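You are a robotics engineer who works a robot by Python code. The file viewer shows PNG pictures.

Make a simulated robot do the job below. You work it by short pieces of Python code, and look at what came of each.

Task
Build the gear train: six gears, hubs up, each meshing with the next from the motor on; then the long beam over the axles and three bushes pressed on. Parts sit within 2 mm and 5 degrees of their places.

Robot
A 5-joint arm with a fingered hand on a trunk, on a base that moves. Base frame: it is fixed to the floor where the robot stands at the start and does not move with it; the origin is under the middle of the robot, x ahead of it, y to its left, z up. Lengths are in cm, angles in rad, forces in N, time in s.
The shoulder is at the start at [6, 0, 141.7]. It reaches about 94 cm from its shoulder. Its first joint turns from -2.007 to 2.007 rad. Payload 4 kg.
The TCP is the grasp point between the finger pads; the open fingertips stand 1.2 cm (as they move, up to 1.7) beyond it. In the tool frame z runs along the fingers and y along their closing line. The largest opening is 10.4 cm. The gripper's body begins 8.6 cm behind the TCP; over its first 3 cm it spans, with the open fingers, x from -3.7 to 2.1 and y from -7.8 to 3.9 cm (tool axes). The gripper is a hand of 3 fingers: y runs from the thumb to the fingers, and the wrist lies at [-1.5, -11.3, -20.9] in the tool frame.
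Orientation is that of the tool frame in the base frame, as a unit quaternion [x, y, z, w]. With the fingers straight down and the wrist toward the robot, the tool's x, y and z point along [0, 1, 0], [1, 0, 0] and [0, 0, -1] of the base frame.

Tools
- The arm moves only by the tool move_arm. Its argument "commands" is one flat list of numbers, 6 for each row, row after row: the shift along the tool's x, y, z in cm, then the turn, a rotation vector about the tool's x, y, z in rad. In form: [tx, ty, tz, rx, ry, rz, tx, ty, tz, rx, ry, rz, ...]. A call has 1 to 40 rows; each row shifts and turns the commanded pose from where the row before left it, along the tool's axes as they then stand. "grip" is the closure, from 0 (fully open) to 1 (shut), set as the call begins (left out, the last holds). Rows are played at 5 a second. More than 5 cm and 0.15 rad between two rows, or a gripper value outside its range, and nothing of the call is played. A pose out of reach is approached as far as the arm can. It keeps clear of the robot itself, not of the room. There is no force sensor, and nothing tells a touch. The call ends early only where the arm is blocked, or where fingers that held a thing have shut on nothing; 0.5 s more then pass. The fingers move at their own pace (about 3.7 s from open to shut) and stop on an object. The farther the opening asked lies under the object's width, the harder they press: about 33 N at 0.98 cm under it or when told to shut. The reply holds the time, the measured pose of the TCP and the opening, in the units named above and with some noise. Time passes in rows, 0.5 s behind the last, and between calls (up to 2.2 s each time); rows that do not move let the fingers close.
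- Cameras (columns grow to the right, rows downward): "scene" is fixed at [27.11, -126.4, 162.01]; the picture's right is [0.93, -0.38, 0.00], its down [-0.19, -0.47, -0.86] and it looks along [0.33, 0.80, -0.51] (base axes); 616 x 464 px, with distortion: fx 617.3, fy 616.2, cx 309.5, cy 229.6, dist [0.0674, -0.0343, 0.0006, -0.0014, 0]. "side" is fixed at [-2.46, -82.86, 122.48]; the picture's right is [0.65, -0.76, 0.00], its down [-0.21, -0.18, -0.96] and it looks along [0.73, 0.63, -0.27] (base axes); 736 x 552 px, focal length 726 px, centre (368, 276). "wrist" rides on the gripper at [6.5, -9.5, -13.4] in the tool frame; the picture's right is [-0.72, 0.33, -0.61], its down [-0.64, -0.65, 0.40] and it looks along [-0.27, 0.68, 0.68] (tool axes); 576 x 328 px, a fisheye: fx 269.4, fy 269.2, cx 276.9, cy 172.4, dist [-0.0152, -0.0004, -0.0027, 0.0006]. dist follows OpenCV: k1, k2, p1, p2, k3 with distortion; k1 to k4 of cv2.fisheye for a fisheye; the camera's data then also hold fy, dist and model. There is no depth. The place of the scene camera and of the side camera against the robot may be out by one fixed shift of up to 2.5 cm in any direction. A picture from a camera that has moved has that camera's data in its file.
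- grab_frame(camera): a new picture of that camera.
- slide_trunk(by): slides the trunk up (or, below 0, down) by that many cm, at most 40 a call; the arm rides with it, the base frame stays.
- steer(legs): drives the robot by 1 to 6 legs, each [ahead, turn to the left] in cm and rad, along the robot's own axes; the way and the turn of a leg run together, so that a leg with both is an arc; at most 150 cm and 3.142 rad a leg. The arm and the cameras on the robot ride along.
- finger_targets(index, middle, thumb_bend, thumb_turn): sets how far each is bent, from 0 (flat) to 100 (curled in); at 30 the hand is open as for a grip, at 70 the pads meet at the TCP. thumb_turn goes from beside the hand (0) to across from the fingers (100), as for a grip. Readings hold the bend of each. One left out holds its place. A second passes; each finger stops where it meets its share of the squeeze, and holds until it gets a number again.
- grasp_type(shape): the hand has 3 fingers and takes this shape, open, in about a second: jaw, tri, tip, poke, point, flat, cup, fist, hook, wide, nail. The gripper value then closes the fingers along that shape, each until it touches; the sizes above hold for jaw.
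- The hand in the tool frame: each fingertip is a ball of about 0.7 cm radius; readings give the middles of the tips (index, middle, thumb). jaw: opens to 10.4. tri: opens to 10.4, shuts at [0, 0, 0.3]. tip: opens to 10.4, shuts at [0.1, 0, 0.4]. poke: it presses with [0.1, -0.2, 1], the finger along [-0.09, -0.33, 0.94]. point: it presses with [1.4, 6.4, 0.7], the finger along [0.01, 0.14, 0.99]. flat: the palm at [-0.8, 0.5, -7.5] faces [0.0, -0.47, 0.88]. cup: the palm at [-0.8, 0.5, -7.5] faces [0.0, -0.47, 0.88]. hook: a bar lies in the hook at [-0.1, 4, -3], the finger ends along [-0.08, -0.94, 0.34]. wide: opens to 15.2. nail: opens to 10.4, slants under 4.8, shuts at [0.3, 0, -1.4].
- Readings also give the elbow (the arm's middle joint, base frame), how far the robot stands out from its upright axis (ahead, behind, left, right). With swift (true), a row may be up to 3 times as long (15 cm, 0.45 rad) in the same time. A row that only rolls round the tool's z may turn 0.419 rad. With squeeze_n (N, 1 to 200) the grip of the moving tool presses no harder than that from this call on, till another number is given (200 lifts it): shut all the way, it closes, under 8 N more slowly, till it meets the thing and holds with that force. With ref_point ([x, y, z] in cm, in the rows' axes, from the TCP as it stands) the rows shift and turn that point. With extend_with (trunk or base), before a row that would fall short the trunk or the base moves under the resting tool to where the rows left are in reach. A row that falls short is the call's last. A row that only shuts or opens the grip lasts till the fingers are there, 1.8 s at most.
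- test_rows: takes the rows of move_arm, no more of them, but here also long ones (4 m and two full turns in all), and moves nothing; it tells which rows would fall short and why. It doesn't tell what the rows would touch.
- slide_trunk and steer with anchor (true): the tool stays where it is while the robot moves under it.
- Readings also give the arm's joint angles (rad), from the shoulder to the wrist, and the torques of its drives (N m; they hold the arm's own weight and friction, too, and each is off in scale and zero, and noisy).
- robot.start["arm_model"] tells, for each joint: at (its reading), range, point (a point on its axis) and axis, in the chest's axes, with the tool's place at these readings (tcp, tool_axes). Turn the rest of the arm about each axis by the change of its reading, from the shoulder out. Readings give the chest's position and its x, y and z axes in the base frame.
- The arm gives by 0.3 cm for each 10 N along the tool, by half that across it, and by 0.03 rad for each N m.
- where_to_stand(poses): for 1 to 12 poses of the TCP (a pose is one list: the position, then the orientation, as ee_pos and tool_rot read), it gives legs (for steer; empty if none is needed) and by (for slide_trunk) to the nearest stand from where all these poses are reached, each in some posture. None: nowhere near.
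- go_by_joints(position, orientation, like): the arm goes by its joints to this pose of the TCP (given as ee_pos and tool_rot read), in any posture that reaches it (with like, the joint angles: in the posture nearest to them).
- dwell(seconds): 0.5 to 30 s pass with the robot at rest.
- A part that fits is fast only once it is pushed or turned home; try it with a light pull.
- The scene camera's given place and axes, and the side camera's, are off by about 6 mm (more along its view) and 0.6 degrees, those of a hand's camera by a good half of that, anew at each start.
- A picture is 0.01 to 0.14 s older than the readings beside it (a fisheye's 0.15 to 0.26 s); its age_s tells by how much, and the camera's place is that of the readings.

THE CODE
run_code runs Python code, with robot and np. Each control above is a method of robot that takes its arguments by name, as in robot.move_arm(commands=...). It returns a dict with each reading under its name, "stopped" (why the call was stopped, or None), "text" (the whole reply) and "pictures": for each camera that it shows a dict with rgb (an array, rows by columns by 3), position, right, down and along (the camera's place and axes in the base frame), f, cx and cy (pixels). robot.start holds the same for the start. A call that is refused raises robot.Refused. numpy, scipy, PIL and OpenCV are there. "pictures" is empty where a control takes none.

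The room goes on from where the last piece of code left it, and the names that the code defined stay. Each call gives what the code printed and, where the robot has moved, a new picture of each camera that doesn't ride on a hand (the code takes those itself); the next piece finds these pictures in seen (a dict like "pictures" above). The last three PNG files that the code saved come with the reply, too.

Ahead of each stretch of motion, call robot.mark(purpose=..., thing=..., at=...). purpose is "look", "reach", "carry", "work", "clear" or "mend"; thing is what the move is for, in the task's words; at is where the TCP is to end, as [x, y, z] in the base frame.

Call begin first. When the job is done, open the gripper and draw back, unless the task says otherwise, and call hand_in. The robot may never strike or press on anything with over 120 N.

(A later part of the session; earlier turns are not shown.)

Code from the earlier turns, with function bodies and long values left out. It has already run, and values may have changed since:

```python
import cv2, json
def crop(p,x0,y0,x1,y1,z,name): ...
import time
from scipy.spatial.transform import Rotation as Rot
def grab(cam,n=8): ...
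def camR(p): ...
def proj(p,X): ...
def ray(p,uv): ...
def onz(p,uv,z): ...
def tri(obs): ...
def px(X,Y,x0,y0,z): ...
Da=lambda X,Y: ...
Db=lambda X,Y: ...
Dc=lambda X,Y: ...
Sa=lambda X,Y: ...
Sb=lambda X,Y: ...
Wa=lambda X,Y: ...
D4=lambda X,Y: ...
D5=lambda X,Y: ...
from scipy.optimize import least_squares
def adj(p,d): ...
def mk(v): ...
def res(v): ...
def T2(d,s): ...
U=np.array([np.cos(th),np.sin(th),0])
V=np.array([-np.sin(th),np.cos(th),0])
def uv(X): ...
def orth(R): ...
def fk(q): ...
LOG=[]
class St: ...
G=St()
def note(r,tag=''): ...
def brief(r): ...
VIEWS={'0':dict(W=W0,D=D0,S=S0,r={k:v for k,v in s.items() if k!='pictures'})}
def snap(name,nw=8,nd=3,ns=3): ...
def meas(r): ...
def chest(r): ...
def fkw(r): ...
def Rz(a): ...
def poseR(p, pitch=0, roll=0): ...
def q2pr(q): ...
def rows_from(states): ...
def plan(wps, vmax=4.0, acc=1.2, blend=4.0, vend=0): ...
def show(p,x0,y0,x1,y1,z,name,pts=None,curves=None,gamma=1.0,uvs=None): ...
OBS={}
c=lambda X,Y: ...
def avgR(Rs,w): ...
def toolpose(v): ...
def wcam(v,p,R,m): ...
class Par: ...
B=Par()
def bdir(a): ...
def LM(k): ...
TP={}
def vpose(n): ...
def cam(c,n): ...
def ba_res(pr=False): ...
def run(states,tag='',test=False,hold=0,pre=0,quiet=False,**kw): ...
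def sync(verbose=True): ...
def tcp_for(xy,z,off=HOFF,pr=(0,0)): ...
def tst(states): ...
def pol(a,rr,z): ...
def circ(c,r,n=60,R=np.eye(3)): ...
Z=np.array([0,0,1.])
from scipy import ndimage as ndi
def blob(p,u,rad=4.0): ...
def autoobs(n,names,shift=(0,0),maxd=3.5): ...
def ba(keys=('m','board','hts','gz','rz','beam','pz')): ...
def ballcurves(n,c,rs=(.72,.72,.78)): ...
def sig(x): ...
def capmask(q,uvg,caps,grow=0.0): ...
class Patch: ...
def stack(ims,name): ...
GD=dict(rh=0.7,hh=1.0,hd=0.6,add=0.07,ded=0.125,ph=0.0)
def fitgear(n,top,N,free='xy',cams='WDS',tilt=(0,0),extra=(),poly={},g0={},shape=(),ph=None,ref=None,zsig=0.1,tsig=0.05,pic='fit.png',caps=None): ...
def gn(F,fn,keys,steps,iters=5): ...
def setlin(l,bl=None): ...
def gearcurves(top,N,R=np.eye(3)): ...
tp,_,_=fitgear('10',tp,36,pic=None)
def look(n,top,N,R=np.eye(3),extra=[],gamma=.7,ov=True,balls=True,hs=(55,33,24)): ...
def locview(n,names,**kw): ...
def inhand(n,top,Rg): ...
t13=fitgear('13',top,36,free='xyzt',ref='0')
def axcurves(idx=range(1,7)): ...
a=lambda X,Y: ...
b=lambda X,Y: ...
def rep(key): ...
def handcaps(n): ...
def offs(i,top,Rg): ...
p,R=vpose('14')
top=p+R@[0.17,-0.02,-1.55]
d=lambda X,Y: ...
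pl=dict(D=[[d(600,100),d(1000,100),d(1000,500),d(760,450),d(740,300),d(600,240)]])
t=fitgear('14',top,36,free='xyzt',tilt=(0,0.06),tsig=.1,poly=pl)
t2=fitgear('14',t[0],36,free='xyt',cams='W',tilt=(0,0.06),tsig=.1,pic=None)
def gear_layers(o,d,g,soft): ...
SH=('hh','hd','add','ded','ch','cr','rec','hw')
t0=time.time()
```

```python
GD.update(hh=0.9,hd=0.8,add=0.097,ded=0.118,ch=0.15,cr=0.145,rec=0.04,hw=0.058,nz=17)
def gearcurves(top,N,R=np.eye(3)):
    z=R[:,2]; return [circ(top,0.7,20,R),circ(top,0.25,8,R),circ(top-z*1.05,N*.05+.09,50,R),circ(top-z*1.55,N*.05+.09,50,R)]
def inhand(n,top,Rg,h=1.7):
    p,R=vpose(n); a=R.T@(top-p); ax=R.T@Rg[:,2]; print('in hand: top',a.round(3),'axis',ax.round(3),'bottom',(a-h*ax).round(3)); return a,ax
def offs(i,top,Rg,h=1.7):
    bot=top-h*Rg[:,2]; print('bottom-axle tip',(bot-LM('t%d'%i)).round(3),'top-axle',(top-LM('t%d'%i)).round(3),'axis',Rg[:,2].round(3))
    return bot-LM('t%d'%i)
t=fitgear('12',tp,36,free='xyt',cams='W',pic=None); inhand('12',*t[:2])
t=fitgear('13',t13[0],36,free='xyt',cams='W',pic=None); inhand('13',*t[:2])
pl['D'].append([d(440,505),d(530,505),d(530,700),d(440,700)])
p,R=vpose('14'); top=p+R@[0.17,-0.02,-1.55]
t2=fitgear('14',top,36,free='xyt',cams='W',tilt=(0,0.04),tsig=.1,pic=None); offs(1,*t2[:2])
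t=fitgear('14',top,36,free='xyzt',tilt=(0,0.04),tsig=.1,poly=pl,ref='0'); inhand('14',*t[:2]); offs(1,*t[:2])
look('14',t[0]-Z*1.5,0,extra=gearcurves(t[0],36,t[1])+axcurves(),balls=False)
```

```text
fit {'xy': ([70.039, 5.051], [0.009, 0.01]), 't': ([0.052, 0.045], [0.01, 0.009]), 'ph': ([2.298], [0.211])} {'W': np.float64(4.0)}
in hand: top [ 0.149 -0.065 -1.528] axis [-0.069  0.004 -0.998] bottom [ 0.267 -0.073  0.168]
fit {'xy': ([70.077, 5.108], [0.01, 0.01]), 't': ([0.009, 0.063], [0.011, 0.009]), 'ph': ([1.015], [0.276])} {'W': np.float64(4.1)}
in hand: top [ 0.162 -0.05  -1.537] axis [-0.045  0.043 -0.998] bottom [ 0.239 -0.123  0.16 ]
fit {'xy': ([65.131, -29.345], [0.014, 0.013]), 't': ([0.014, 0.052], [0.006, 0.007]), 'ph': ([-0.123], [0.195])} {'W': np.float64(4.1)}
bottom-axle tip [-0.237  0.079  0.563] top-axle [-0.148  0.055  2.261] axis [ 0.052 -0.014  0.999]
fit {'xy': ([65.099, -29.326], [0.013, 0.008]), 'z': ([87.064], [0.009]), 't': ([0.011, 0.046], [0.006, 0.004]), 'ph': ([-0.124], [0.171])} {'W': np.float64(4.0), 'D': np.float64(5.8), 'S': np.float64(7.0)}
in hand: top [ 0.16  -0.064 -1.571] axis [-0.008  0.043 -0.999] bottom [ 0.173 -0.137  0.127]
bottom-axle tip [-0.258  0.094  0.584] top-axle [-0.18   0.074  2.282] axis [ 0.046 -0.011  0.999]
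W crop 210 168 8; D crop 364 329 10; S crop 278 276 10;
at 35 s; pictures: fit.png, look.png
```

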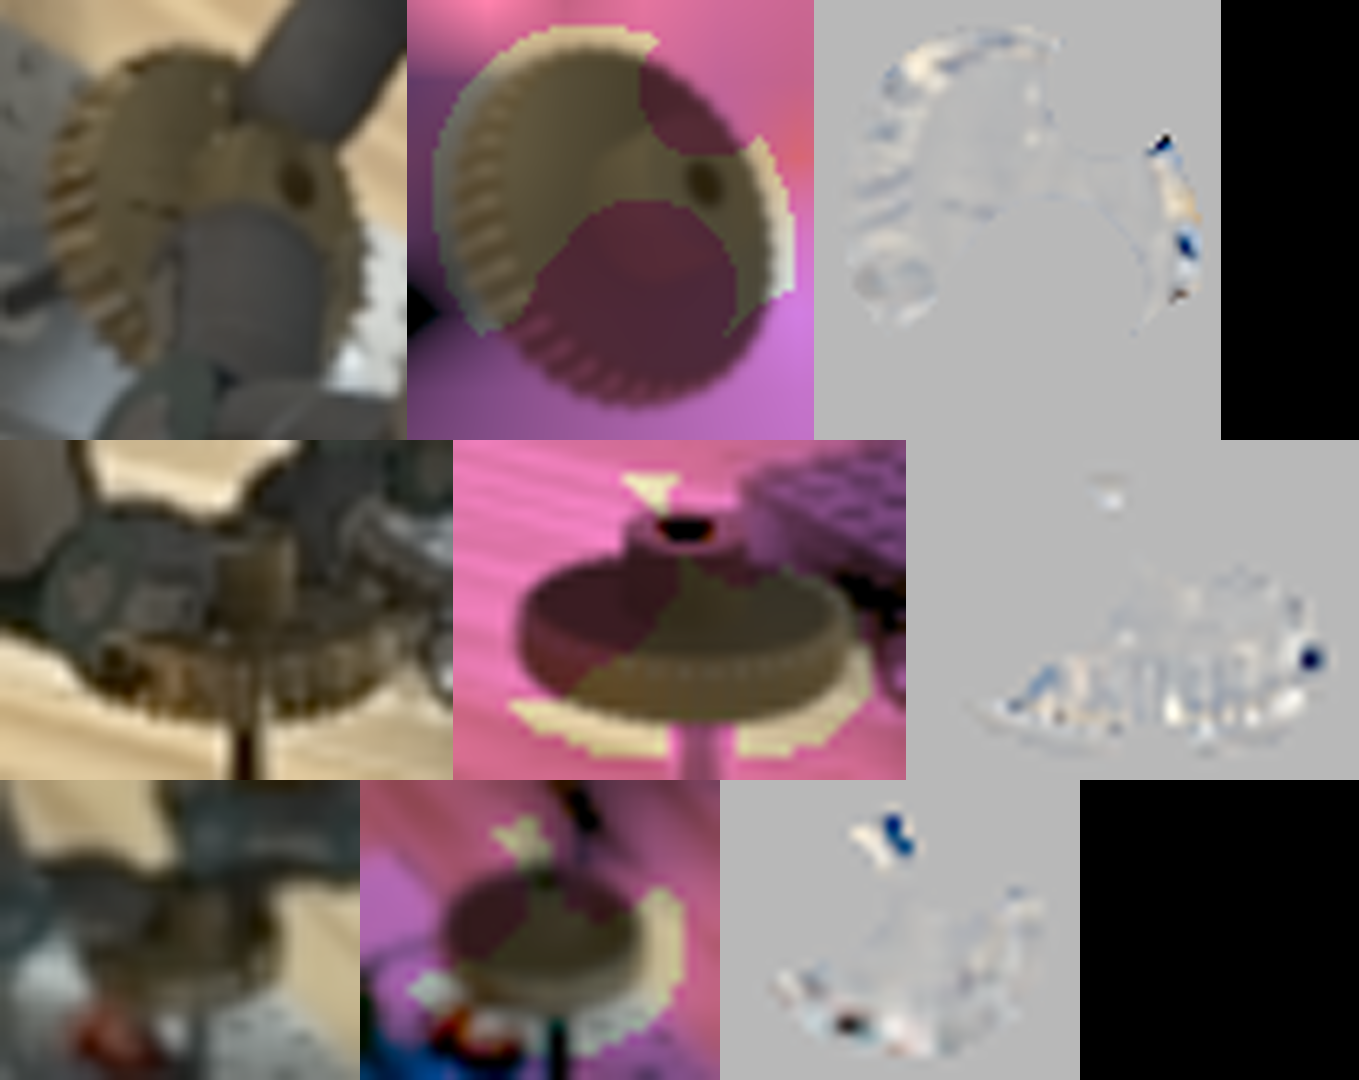

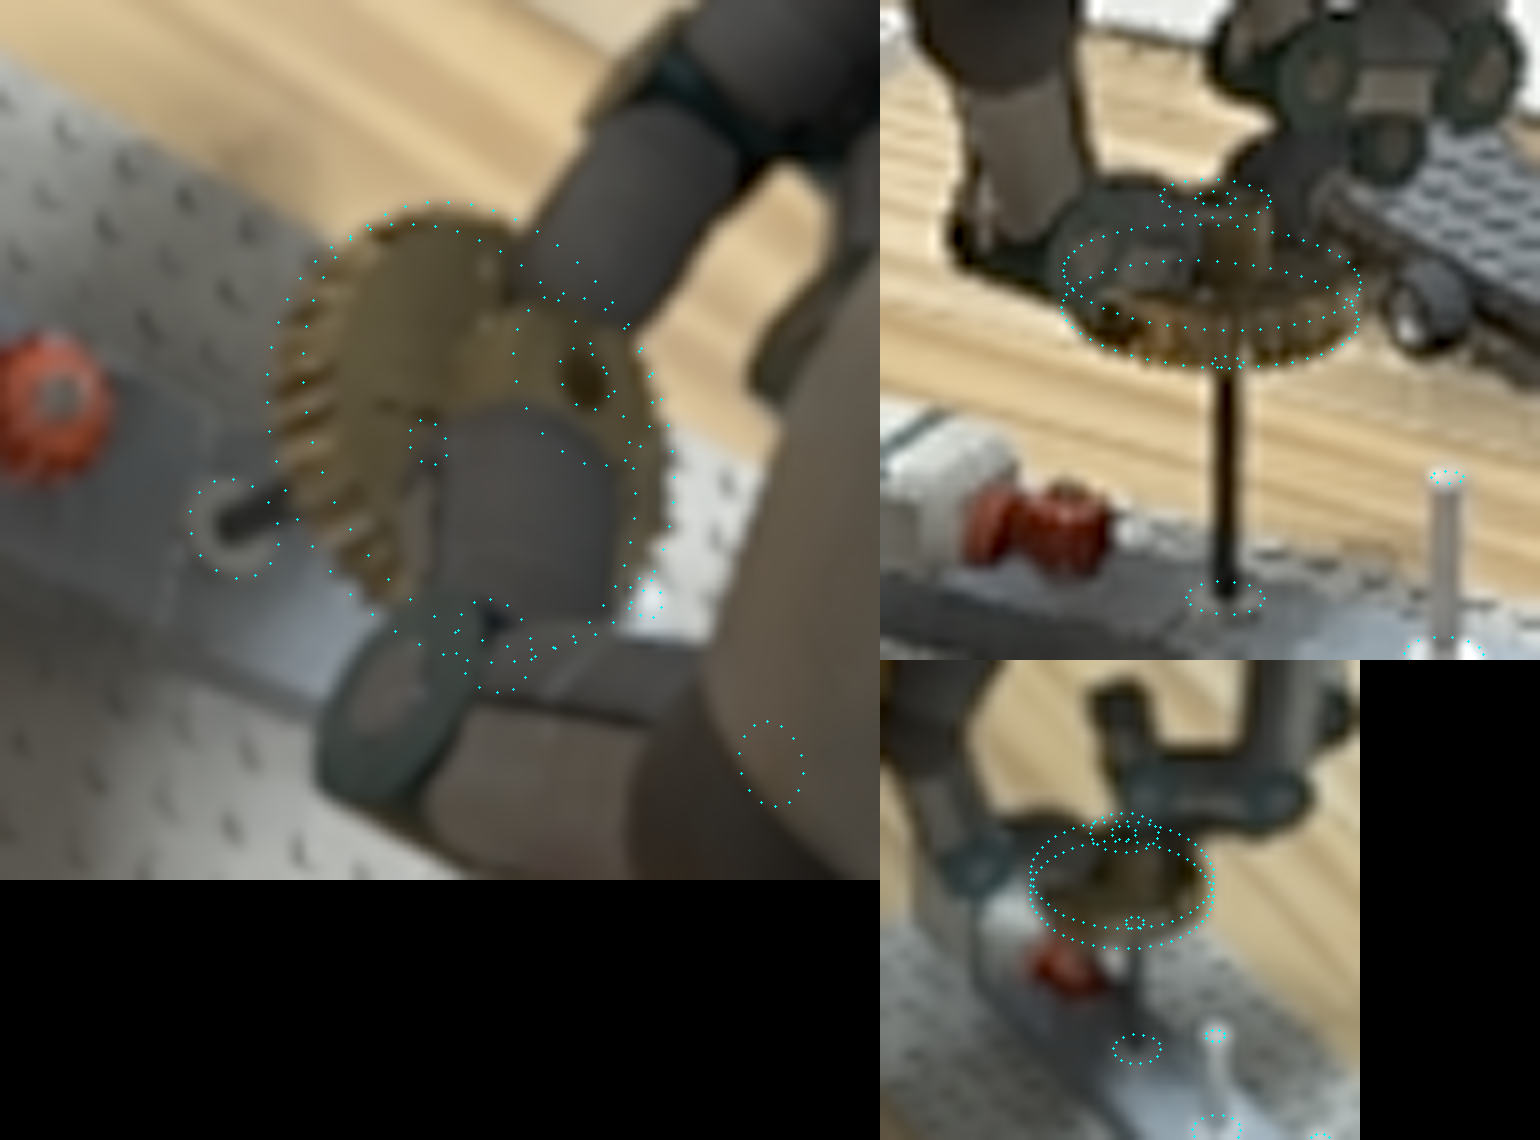

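```python
def aim(n,X,b,pr=(0,0)):
    # commanded TCP that brings the in-hand point b to X, with the error seen in view n
    p,R=vpose(n); pc,Rc=VIEWS[n]['cmd']; e=p-pc; dR=R@Rc.T; q=np.array(X,float)
    for i in range(4): q=X-dR@poseR(q,*pr)@b-e
    return np.r_[q,pr]
def hp(im):
    g=np.log(im.mean(2)+8); return (cv2.GaussianBlur(g,(0,0),0.7)-cv2.GaussianBlur(g,(0,0),3.0)).astype(np.float32)
HANDPOLY=np.array([(232,190),(275,175),(310,130),(355,102),(430,115),(576,120),(576,328),(405,328),(400,250),(345,300),(300,305),(240,280),(228,240)])
def track(n,ref,zp=80.2,excl=(),verbose=True):
    wr=cam('W',ref); A=hp(wr['f32']); Bm=hp(VIEWS[n]['W']['f32']); B.add('v'+n,np.zeros(6),[.06]*3+[.0012]*3)
    yy,xx=np.mgrid[0:328,0:576]; uvg=np.stack([xx,yy],-1).reshape(-1,2).astype(float); X=onz(wr,uvg,zp); dz=ray(wr,uvg)[:,2]
    m=((X@U>53)&(X@U<79)&(X@V>-69)&(X@V<19)&(dz<-0.2)).reshape(328,576)&(np.hypot(xx-277,yy-172)<275)
    hm=np.zeros((328,576),np.uint8); cv2.fillPoly(hm,[HANDPOLY.astype(np.int32)],1)
    for e in excl: cv2.fillPoly(hm,[np.round(e).astype(np.int32)],1)
    for it in range(2):
        u=proj(cam('W',n),X).reshape(328,576,2).astype(np.float32); Bw=cv2.remap(Bm,u[...,0],u[...,1],cv2.INTER_CUBIC)
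        ok=m&(hm==0)&(cv2.remap(hm,u[...,0],u[...,1],cv2.INTER_NEAREST,borderValue=1)==0); ok=ndi.binary_erosion(ok,iterations=7)
        f8=lambda a:np.clip(128+a*500,0,255).astype(np.uint8)
        c=cv2.goodFeaturesToTrack(f8(A),300,0.02,6,mask=ok.astype(np.uint8),blockSize=5)
        c2,stt,er=cv2.calcOpticalFlowPyrLK(f8(A),f8(Bw),c,None,winSize=(13,13),maxLevel=0,criteria=(3,50,0.002))
        k=(stt.ravel()==1)&(np.linalg.norm((c2-c)[:,0],axis=1)<3.5); c,c2=c[k,0],c2[k,0]
        Xs=onz(wr,c,zp); us=proj(cam('W',n),onz(wr,c2,zp))
        fn=lambda:(proj(cam('W',n),Xs)-us).ravel()/.25
        B.solve(fn,['v'+n],loss='cauchy',f_scale=1.5)
    if verbose: print('track',n,len(c),'med px',np.median(abs(fn()*.25)).round(2),'d',B.v['v'+n].round(3),'pose',vpose(n)[0].round(3),'-cmd',(vpose(n)[0]-VIEWS[n]['cmd'][0]).round(3))
bh=np.array([0.168,-0.125,0.135]); PR=(0.035,0)
w=aim('14',LM('t1')+Z*0.18,bh,PR); print(w)
r=run([(np.r_[G.p,G.pr]+w)/2+[0,0,0.1,0,0],w],'tan_align',hold=3)
v=snap('15',nw=12); track('15','14')
p,R=vpose('15'); top=p+R@[0.16,-0.064,-1.571]; print('by hand pose',p+R@bh-LM('t1'))
t=fitgear('15',top,36,free='xyzt',tsig=.1,poly=pl,ref='0'); inhand('15',*t[:2]); offs(1,*t[:2])
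look('15',t[0]-Z*1.5,0,extra=gearcurves(t[0],36,t[1])+axcurves(),balls=False)
```

```text
[ 65.57173443 -29.69012554  85.25833118   0.035        0.        ]
t 36.2 stopped None pos [65.56, -29.68, 85.32] rot [0.733, 0.68, 0.009, 0.012] gap 0.95 
  tips [[0.42, 1.08, -1.35], [-0.91, -0.41, -5.33], [0.26, -1.41, -1.49]] bend [74.0, 98.0, 50.0, 100.0] 
  q [-0.784, 0.958, 0.0, 2.429, 0.0, -0.923, -0.003] tq [-0.35, -20.07, 2.47, -0.18, -0.04, -0.53, -0.12] chest [24.77, -23.87, 124.66] base [25.02, -24.13, -0.859]
  cmd [ 65.57 -29.69  85.26] meas-cmd [-0.01  0.01  0.06] [ 0.0052 -0.0032  0.001 ] fk-cmd [0.05 0.05 0.  ] [ 0.0034 -0.0019 -0.0024]
  EXTRA ["joints allow a turn about the tool's z of: [0.0, 0.0]"]
track 15 183 med px 0.12 d [-0.03   0.059 -0.023  0.001  0.002  0.   ] pose [ 65.558 -29.607  85.277] -cmd [-0.013  0.083  0.019]
by hand pose [ 0.17072895 -0.03119781  0.35571546]
fit {'xy': ([65.441, -29.424], [0.011, 0.008]), 'z': ([86.85], [0.008]), 't': ([0.002, 0.013], [0.005, 0.004]), 'ph': ([-0.275], [0.169])} {'W': np.float64(4.4), 'D': np.float64(4.8), 'S': np.float64(7.9)}
in hand: top [ 0.172 -0.085 -1.577] axis [-0.003  0.042 -0.999] bottom [ 0.177 -0.156  0.122]
bottom-axle tip [ 0.14  -0.02   0.368] top-axle [ 0.162 -0.023  2.068] axis [ 0.013 -0.002  1.   ]
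W crop 209 169 8; D crop 366 330 10; S crop 280 277 10;
at 36 s; pictures: scene, side, fit.png, look.png
```

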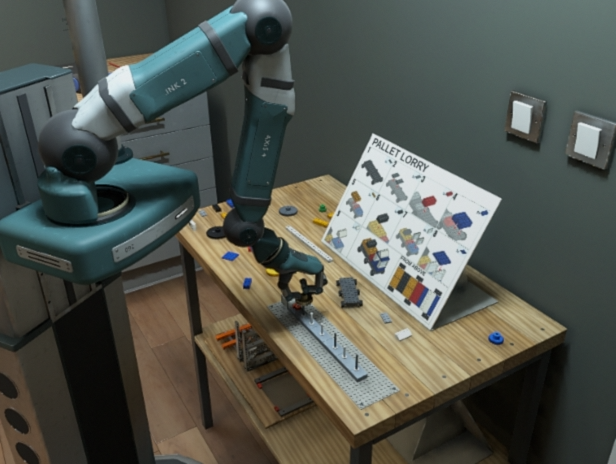

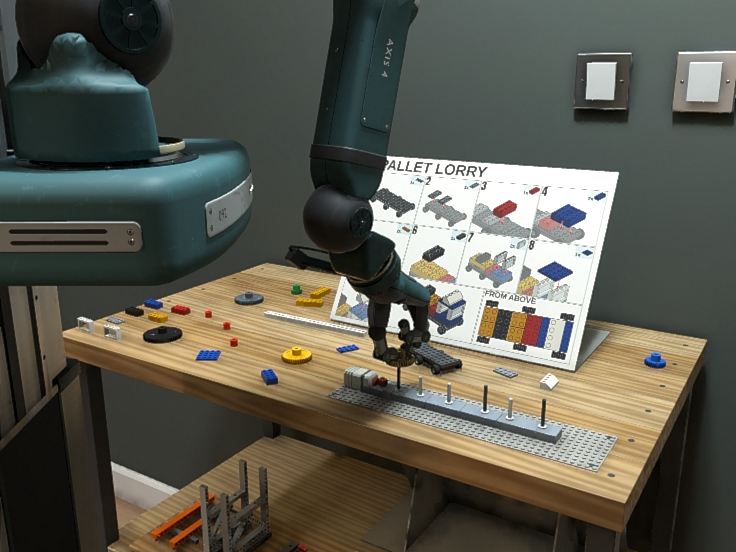

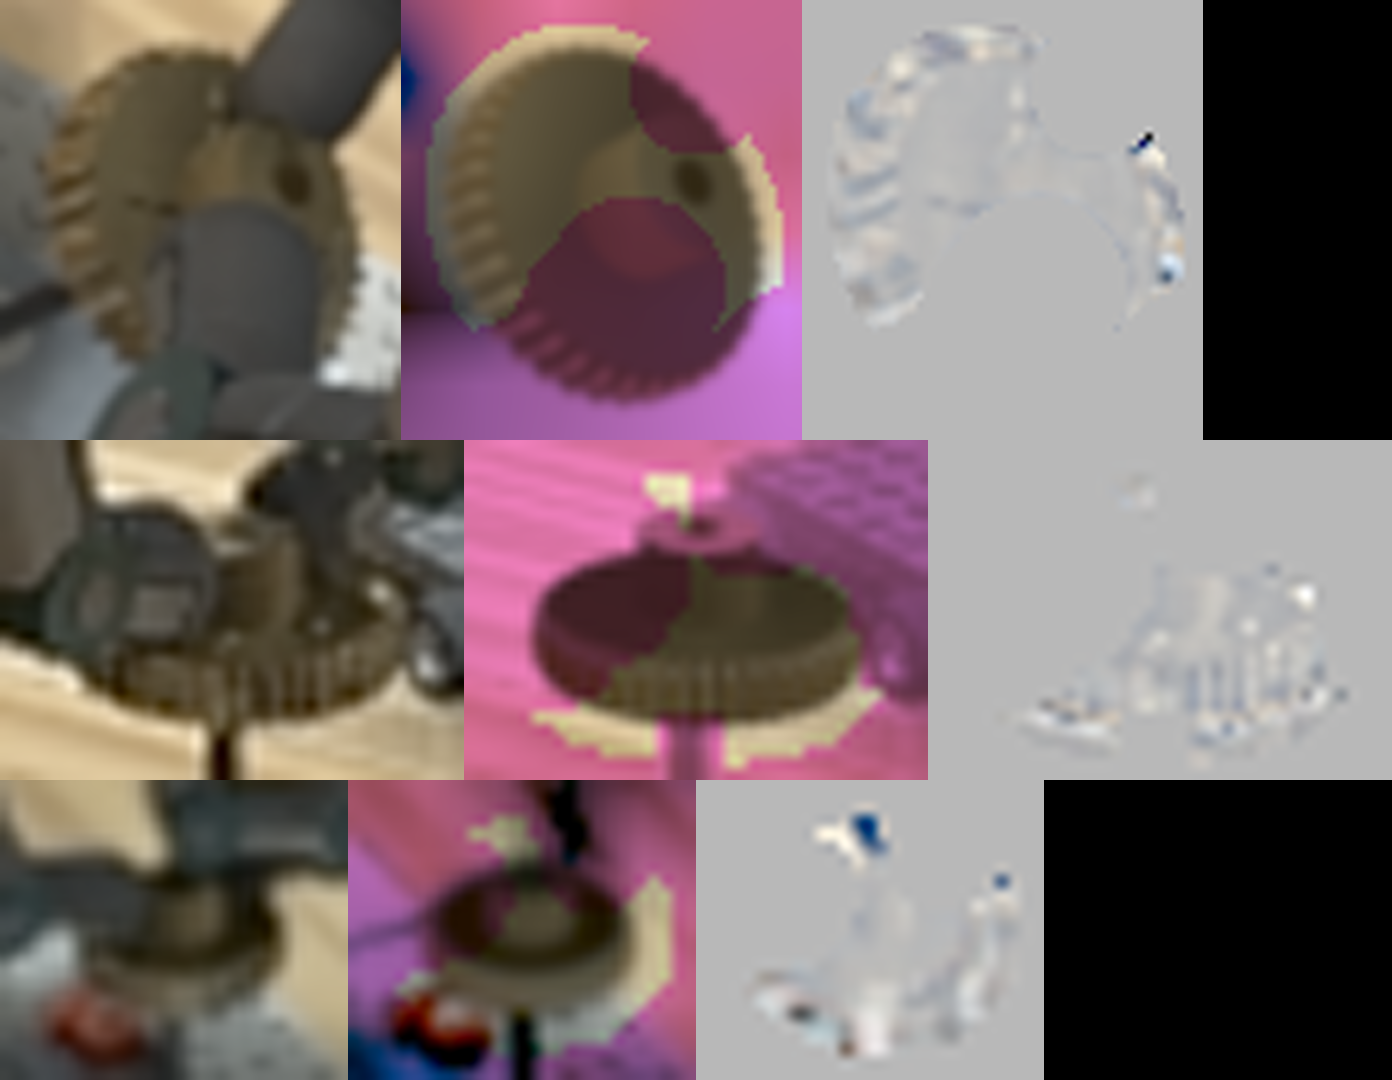

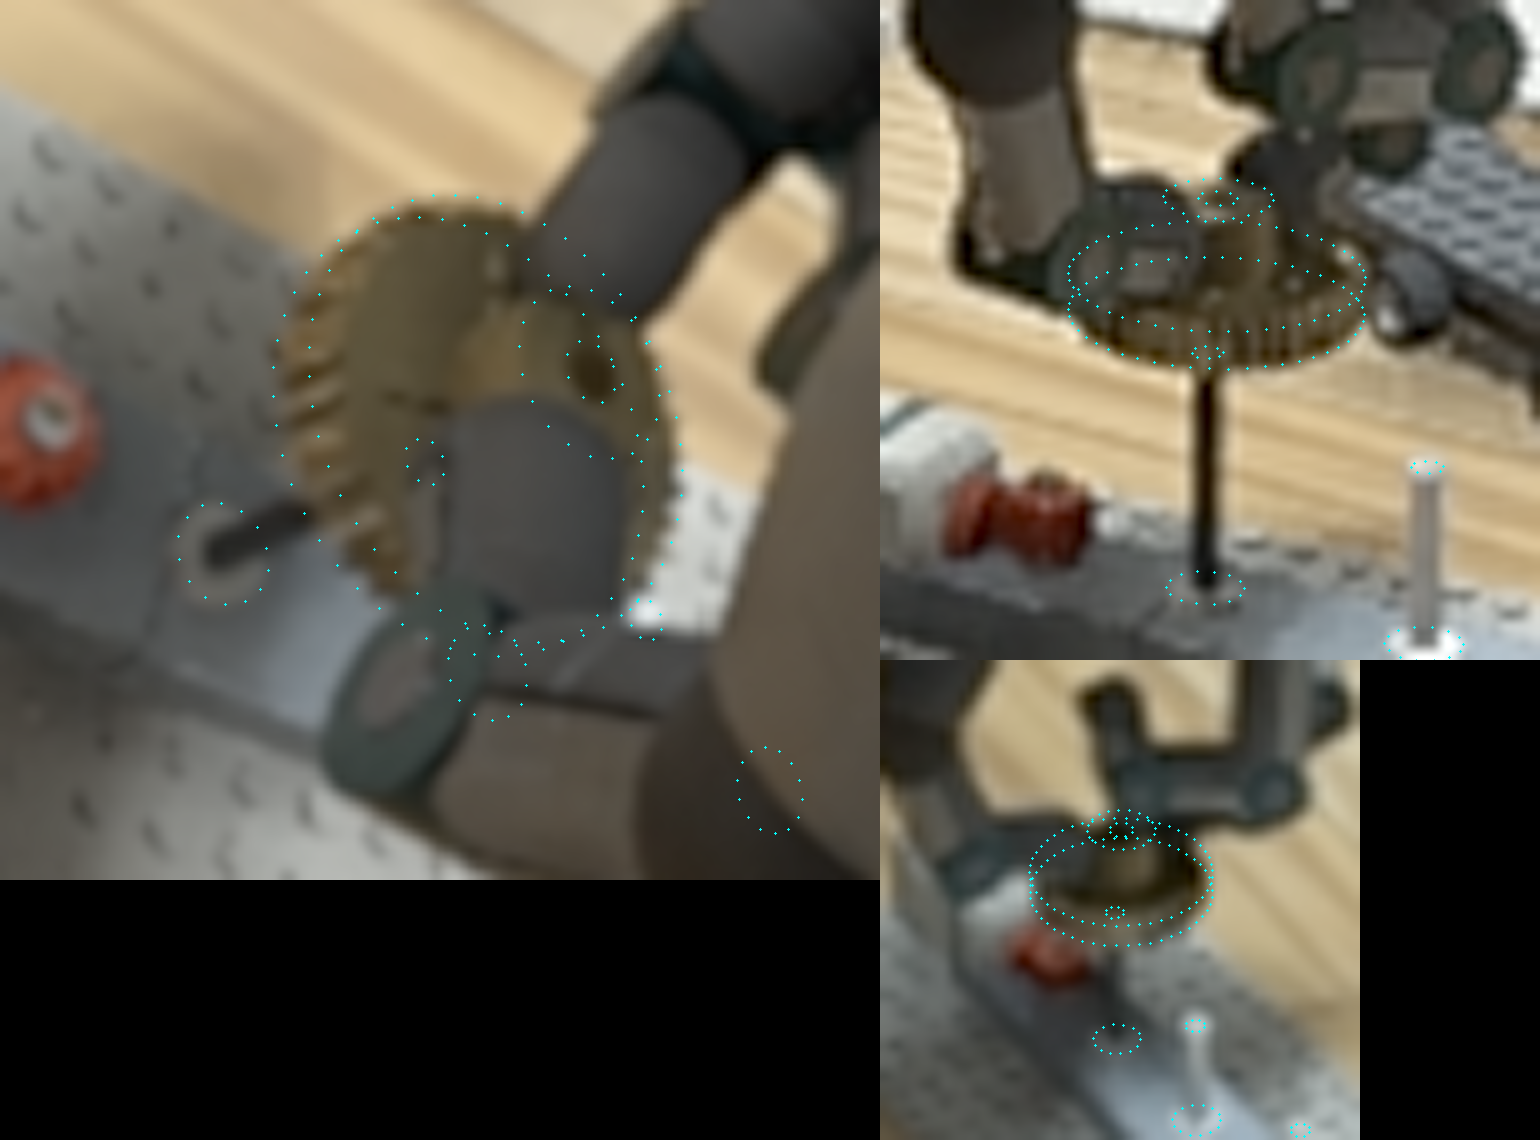

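```python
def setchest():
    ls=[l[1] for l in LOG[G.log0:]]
    G.c=np.mean([chest(l)[0] for l in ls],0); G.Rc=avgR([chest(l)[1] for l in ls],None); G.sh=(G.c+G.Rc@[6,0,0])[:2]
G.log0=3; sh_old=G.sh.copy(); setchest(); print(G.c,G.sh,sh_old); G.sh=sh_old
JI=[0,1,3,5,6]
def fk5(x):
    q=np.zeros(7); q[JI]=x; p,R=fk(q); return G.c+G.Rc@p,G.Rc@R
def ik(p,R,x0=None):
    if x0 is None: x0=np.array(G.r['joint angles'])[JI]
    def f(x):
        a,Bq=fk5(x); return np.r_[a-p,30*Rot.from_matrix(Bq@R.T).as_rotvec()]
    return least_squares(f,x0).x
prev=None
for tag,l in LOG[3:]:
    if 'cmd' not in l: continue
    qc=ik(*l['cmd']); qm=np.array(l['joint angles'])[JI]
    vs=[n for n,v in VIEWS.items() if v['r']['t']==l['t'] and 'v'+n in B.v]
    print('%-12s'%tag,'dq',((qc-prev)*1000).round().astype(int) if prev is not None else '','| read',((qm-qc)*1000).round(1),'| ee',((ik(*meas(l))-qc)*1000).round(1),'| vis',((ik(*vpose(vs[0]))-qc)*1000).round(1) if vs else '')
    prev=qc
```

```text
[ 24.76866667 -23.864      124.66      ] [ 28.69240177 -28.40319628] [ 28.75 -28.48]
tan_hover    dq  | read [ 1.   4.2  1.8 -9.6 -3.7] | ee [ 1.7  2.6  1.9 -8.2 -3.9] | vis [ 0.9  4.2  0.7 -8.1 -3.5]
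tan_down     dq [ -89  109 -151   42    0] | read [ 0.2  0.7 -1.7  2.4  4.2] | ee [ 1.7 -1.5  0.3  3.8  1.5] | vis [ 0.9 -7.6  4.4  5.2  3.7]
tan_adj      dq [-1  3  6 -9  0] | read [ 0.8  2.3 -0.4  1.5  4.2] | ee [ 1.  -1.4 -0.1  4.1  2.6] | vis 
tan_close    dq [0 0 0 0 0] | read [ 0.8 -0.7 -0.4  1.5  4.2] | ee [ 0.1 -3.4  1.4  4.7  3.3] | vis [ 1.1 -2.6  1.7  1.8  3.9]
tan_close2   dq [ 0 -4  3  2  0] | read [ 0.8  3.5 -1.1 -0.   4.2] | ee [ 0.2 -0.4 -1.2  4.2  3.2] | vis [ 1.1  1.3 -2.   2.6  4. ]
tan_lift     dq [  0 -37  23  14   0] | read [ 0.8  3.2 -2.8  2.   4.2] | ee [ 3.   4.8 -2.8  0.7  0.9] | vis [ 1.2  3.1 -4.8  3.7  3.8]
tan_up       dq [  2 -21   9  12   0] | read [ 0.   5.7 -5.   3.8  3.2] | ee [ 1.4  2.3 -5.2  5.6  0.8] | vis 
nail_narrow  dq [0 0 0 0 0] | read [ 0.   5.7 -7.   3.8  3.2] | ee [ 1.4  2.5 -6.   6.1  0.8] | vis [ 0.5  4.  -7.7  5.9  3.4]
tan_down2    dq [ 17 106 -66 -40   0] | read [ 0.8  0.9 -3.8  3.4  1.2] | ee [ 0.9 -1.3 -4.7  9.6  0.2] | vis [ 0.8  0.1 -3.4  4.2  0.4]
tan_close3   dq [ 0  6 -3 -4  0] | read [-0.8 -1.5  0.8  1.1  1.2] | ee [ 1.4 -3.2  1.3  3.6  0.6] | vis [ 0.1 -2.7  0.8  2.   0.7]
tan_lift2    dq [  0 -42  28  14   0] | read [-0.8  3.9 -4.5  3.   1.2] | ee [-0.4  1.8 -5.4  7.2  1.6] | vis [-0.1  2.3 -4.9  4.6  0.6]
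tan_carry    dq [ 723 -170  569 -398    0] | read [-0.4  6.1  0.9 -3.7  1. ] | ee [-3.3  5.8  1.1 -4.   2.8] | vis [-2.1  4.8  0.8 -1.8  2.2]
tan_align    dq [  2  31  -3 -64   0] | read [-1.3 -2.3 -2.2  7.9 -2. ] | ee [ 0.7 -5.   0.  10.2 -1.5] | vis [-1.9 -3.9 -1.  11.  -1. ]
at 36 s; pictures: none, as the robot has not moved
```

```python
bh=np.array([0.175,-0.145,0.125])
w=aim('15',LM('t1')+Z*0.08,bh,PR); print(w)
r=run([w],'tan_align2',hold=3)
v=snap('16',nw=12); track('16','14')
p,R=vpose('16'); top=p+R@[0.165,-0.075,-1.574]; print('by hand pose',p+R@bh-LM('t1'))
t=fitgear('16',top,36,free='xyzt',tsig=.1,poly=pl,ref='0',pic=None); inhand('16',*t[:2]); offs(1,*t[:2])
look('16',t[0]-Z*1.5,0,extra=gearcurves(t[0],36,t[1])+axcurves(),balls=False)
```

```text
[ 65.42078841 -29.66734019  84.97320842   0.035        0.        ]
t 37.1 stopped None pos [65.34, -29.73, 85.0] rot [0.733, 0.68, 0.008, 0.012] gap 0.95 
  tips [[0.42, 1.08, -1.35], [-0.91, -0.41, -5.33], [0.26, -1.41, -1.49]] bend [74.0, 98.0, 50.0, 100.0] 
  q [-0.782, 0.97, 0.0, 2.429, 0.0, -0.932, -0.003] tq [-0.32, -20.96, 2.4, -0.05, -0.03, -0.52, -0.13] chest [24.77, -23.87, 124.66] base [25.02, -24.13, -0.859]
  cmd [ 65.42 -29.67  84.97] meas-cmd [-0.08 -0.06  0.03] [ 0.0065 -0.0046  0.0013] fk-cmd [-0.09 -0.03 -0.04] [ 0.0064 -0.002  -0.0001]
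  EXTRA ["joints allow a turn about the tool's z of: [0.0, 0.0]"]
track 16 186 med px 0.18 d [-0.043  0.088 -0.035 -0.     0.002  0.   ] pose [ 65.341 -29.661  84.971] -cmd [-0.08   0.006 -0.002]
by hand pose [-0.06692492 -0.07674082  0.05910099]
fit {'xy': ([65.22, -29.474], [0.01, 0.006]), 'z': ([86.562], [0.007]), 't': ([0.018, 0.018], [0.004, 0.003]), 'ph': ([-0.237], [0.139])} {'W': np.float64(3.4), 'D': np.float64(4.3), 'S': np.float64(6.1)}
in hand: top [ 0.174 -0.091 -1.595] axis [-0.019  0.046 -0.999] bottom [ 0.206 -0.17   0.103]
bottom-axle tip [-0.09  -0.044  0.08 ] top-axle [-0.059 -0.074  1.78 ] axis [ 0.018 -0.018  1.   ]
W crop 209 169 8; D crop 365 333 10; S crop 279 279 10;
at 37 s; pictures: scene, side, look.png
```

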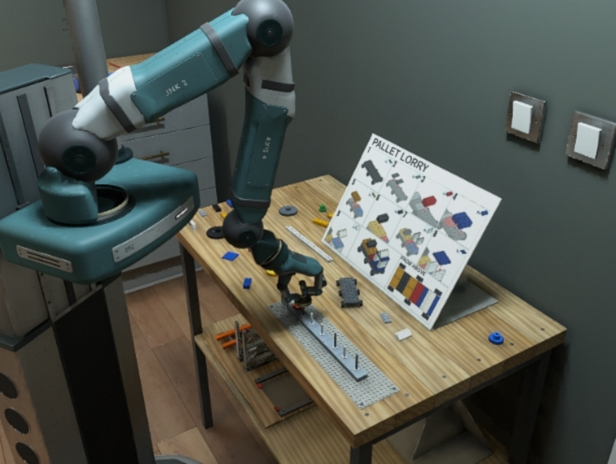

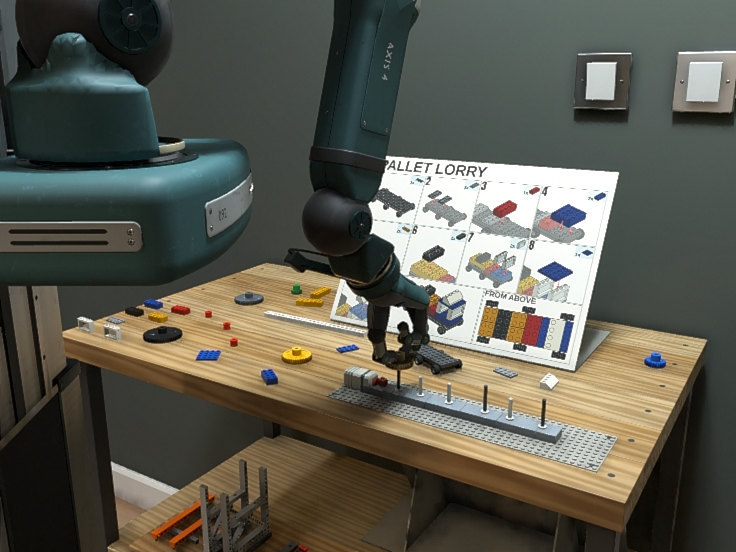

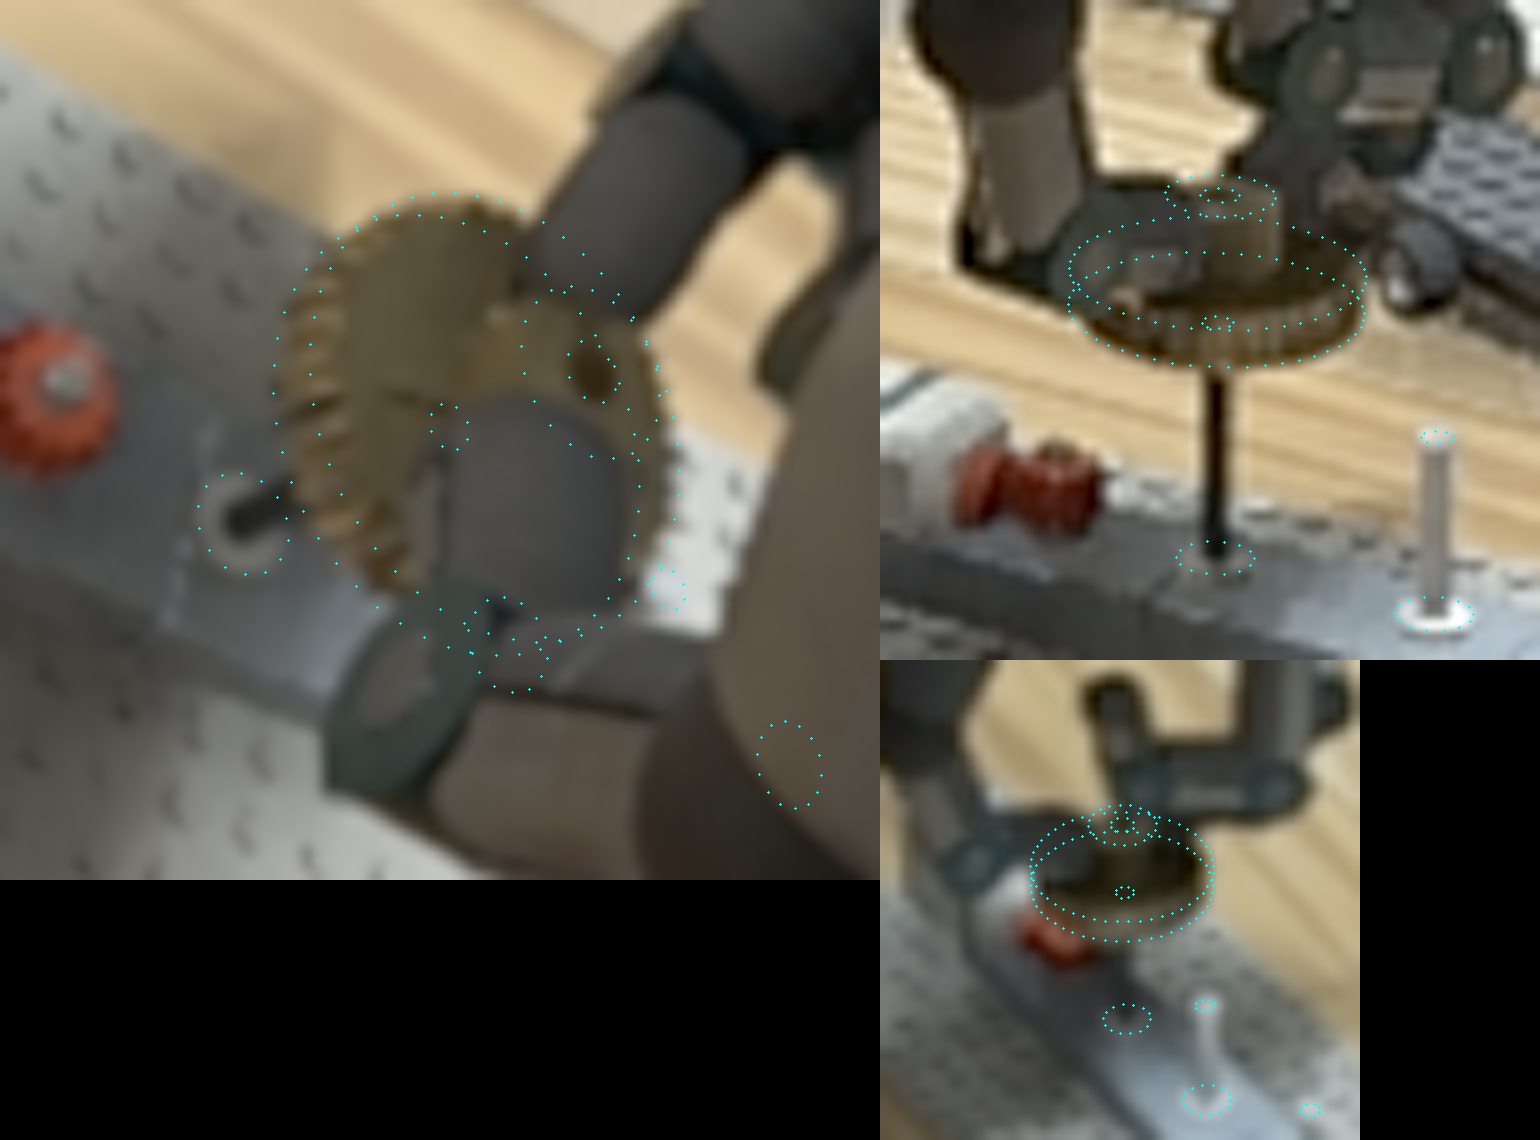

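```python
def down(dxy,hs,tag,pr=None,**kw):
    pr=G.pr if pr is None else pr
    return run([np.r_[G.p+[dxy[0],dxy[1],-h],pr] for h in hs],tag,**kw)
r=down((0.06,0.04),(0.1,0.25,0.42),'tan_in1',hold=3)
v=snap('17',nw=10); track('17','14')
p,R=vpose('17'); top=p+R@[0.165,-0.075,-1.574]; print('by hand pose',p+R@bh-LM('t1'))
t=fitgear('17',top,36,free='xyzt',tsig=.1,poly=pl,ref='0',pic=None); inhand('17',*t[:2]); offs(1,*t[:2])
look('17',t[0]-Z*1.5,0,extra=gearcurves(t[0],36,t[1])+axcurves(),balls=False)
```

```text
t 38.4 stopped None pos [65.52, -29.69, 84.52] rot [0.733, 0.68, 0.009, 0.012] gap 0.95 
  tips [[0.42, 1.08, -1.35], [-0.91, -0.41, -5.33], [0.26, -1.41, -1.49]] bend [74.0, 98.0, 50.0, 100.0] 
  q [-0.785, 0.984, 0.0, 2.417, 0.0, -0.935, -0.002] tq [-0.22, -20.86, 2.49, -0.34, -0.06, -0.62, -0.1] chest [24.76, -23.87, 124.66] base [25.02, -24.13, -0.859]
  cmd [ 65.48 -29.63  84.55] meas-cmd [ 0.04 -0.06 -0.03] [ 0.0052 -0.0032  0.0025] fk-cmd [ 0.02  0.03 -0.02] [ 0.0053 -0.0013 -0.001 ]
  EXTRA ["joints allow a turn about the tool's z of: [0.0, 0.0]"]
track 17 176 med px 0.2 d [-0.003  0.046 -0.002  0.     0.004 -0.   ] pose [ 65.488 -29.582  84.557] -cmd [0.008 0.045 0.003]
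by hand pose [ 0.0805546   0.0026695  -0.35477284]
fit {'xy': ([65.347, -29.4], [0.008, 0.006]), 'z': ([86.158], [0.006]), 't': ([0.036, 0.022], [0.004, 0.003]), 'ph': ([0.303], [0.111])} {'W': np.float64(3.4), 'D': np.float64(5.3), 'S': np.float64(6.5)}
in hand: top [ 0.169 -0.112 -1.605] axis [-0.035  0.05  -0.998] bottom [ 0.23  -0.198  0.092]
bottom-axle tip [ 0.031  0.061 -0.323] top-axle [0.068 0.    1.375] axis [ 0.022 -0.036  0.999]
W crop 209 169 8; D crop 366 335 10; S crop 279 280 10;
at 38 s; pictures: scene, side, look.png
```

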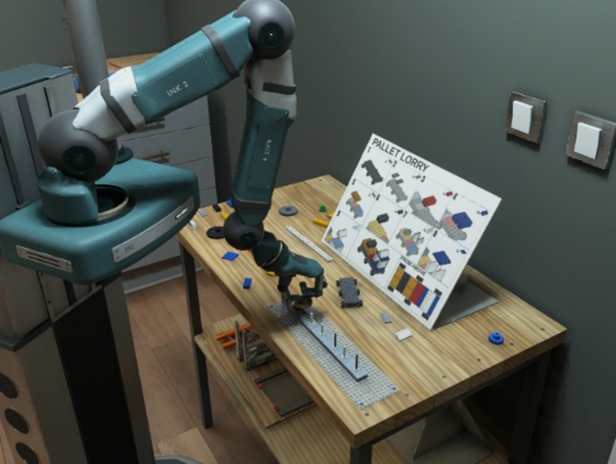

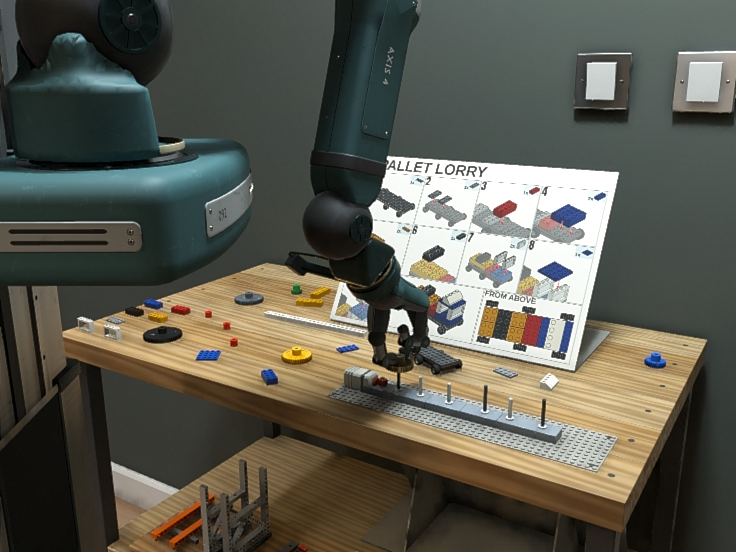

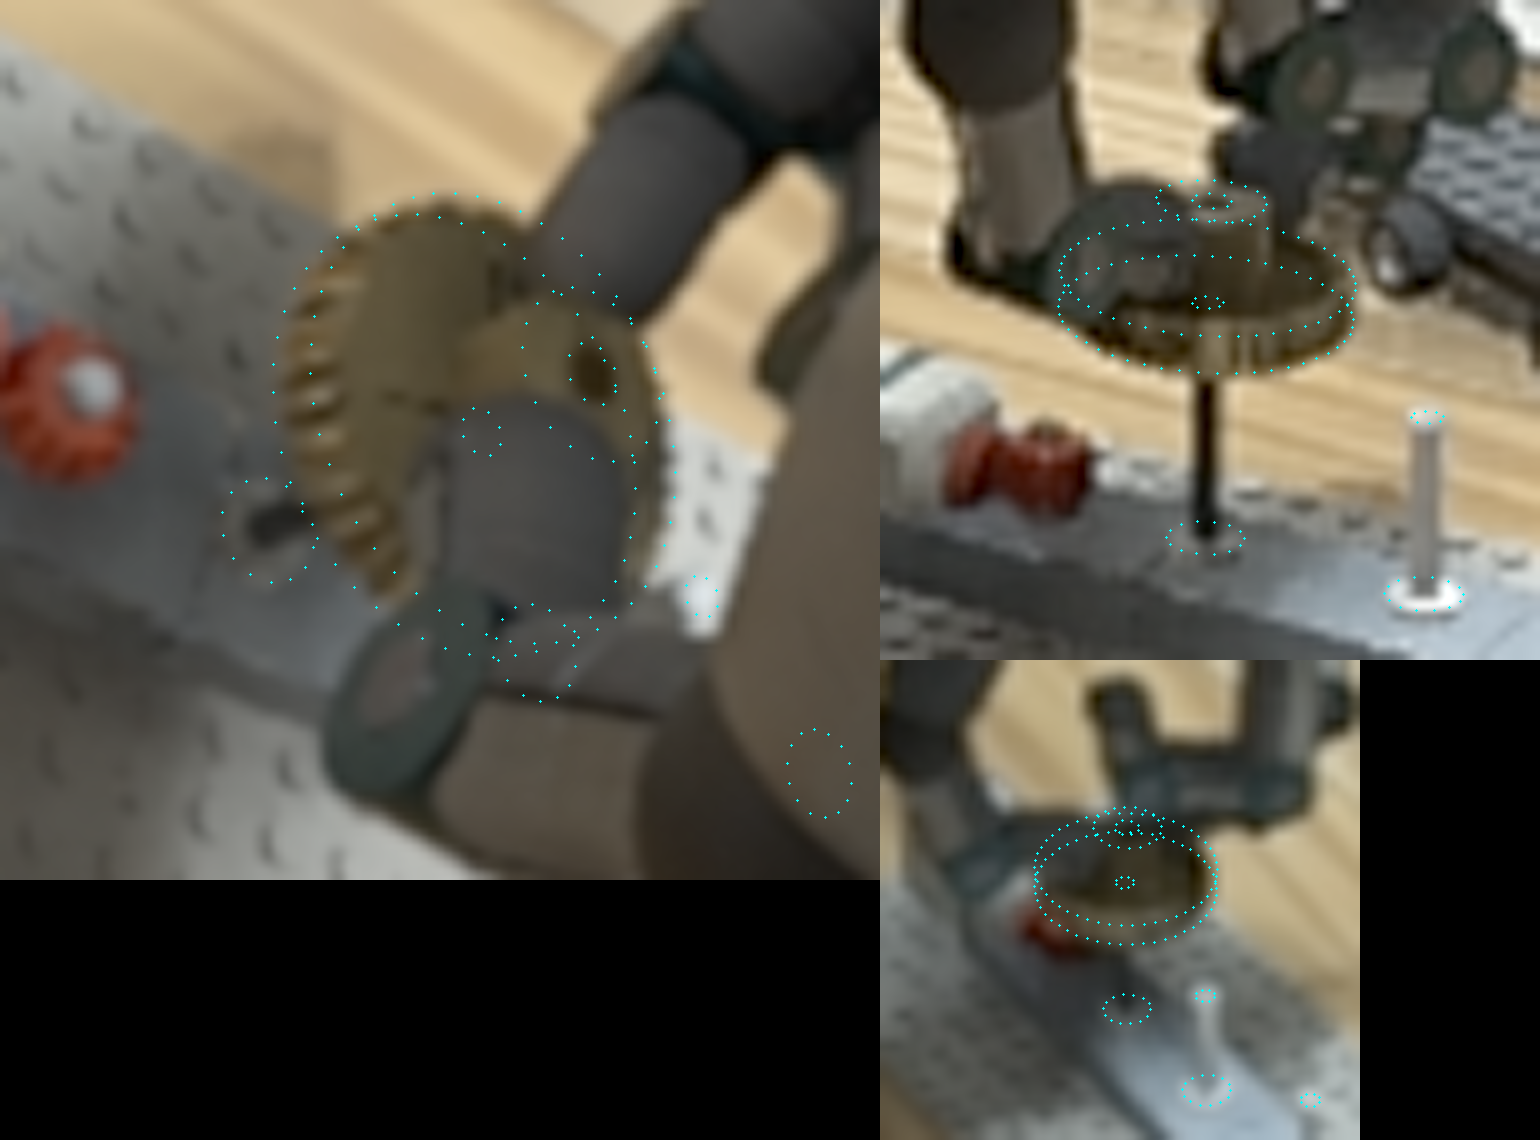

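```python
r=down((-0.04,-0.01),(0.4,1.0,1.6,2.0,2.25,2.5),'tan_in2',hold=3)
v=snap('18',nw=10); track('18','17')
p,R=vpose('18'); top=p+R@[0.165,-0.075,-1.574]; print('by hand pose',p+R@bh-LM('b1'))
look('18',top-Z*.5,0,extra=gearcurves(top,36)+axcurves(),balls=False)
```

```text
t 40.3 stopped None pos [65.55, -29.69, 82.04] rot [0.733, 0.68, 0.009, 0.012] gap 0.96 
  tips [[0.42, 1.08, -1.35], [-0.91, -0.41, -5.33], [0.26, -1.41, -1.49]] bend [74.0, 98.0, 50.0, 100.0] 
  q [-0.785, 1.075, 0.0, 2.365, 0.0, -0.974, -0.002] tq [-0.26, -21.64, 2.49, 0.16, -0.04, -0.5, -0.12] chest [24.76, -23.87, 124.66] base [25.02, -24.13, -0.859]
  cmd [ 65.44 -29.64  82.05] meas-cmd [ 0.11 -0.05 -0.01] [ 0.0052 -0.0032  0.0022] fk-cmd [-0.01  0.04 -0.1 ] [ 0.0053 -0.0013 -0.0013]
  EXTRA ["joints allow a turn about the tool's z of: [0.0, 0.0]"]
track 18 175 med px 0.37 d [-0.035  0.051 -0.068 -0.001  0.013 -0.   ] pose [ 65.466 -29.571  81.94 ] -cmd [ 0.025  0.066 -0.114]
by hand pose [0.05689042 0.01378371 0.30006066]
W crop 219 164 8; D crop 366 347 10; S crop 280 286 10;
at 40 s; pictures: scene, side, look.png
```

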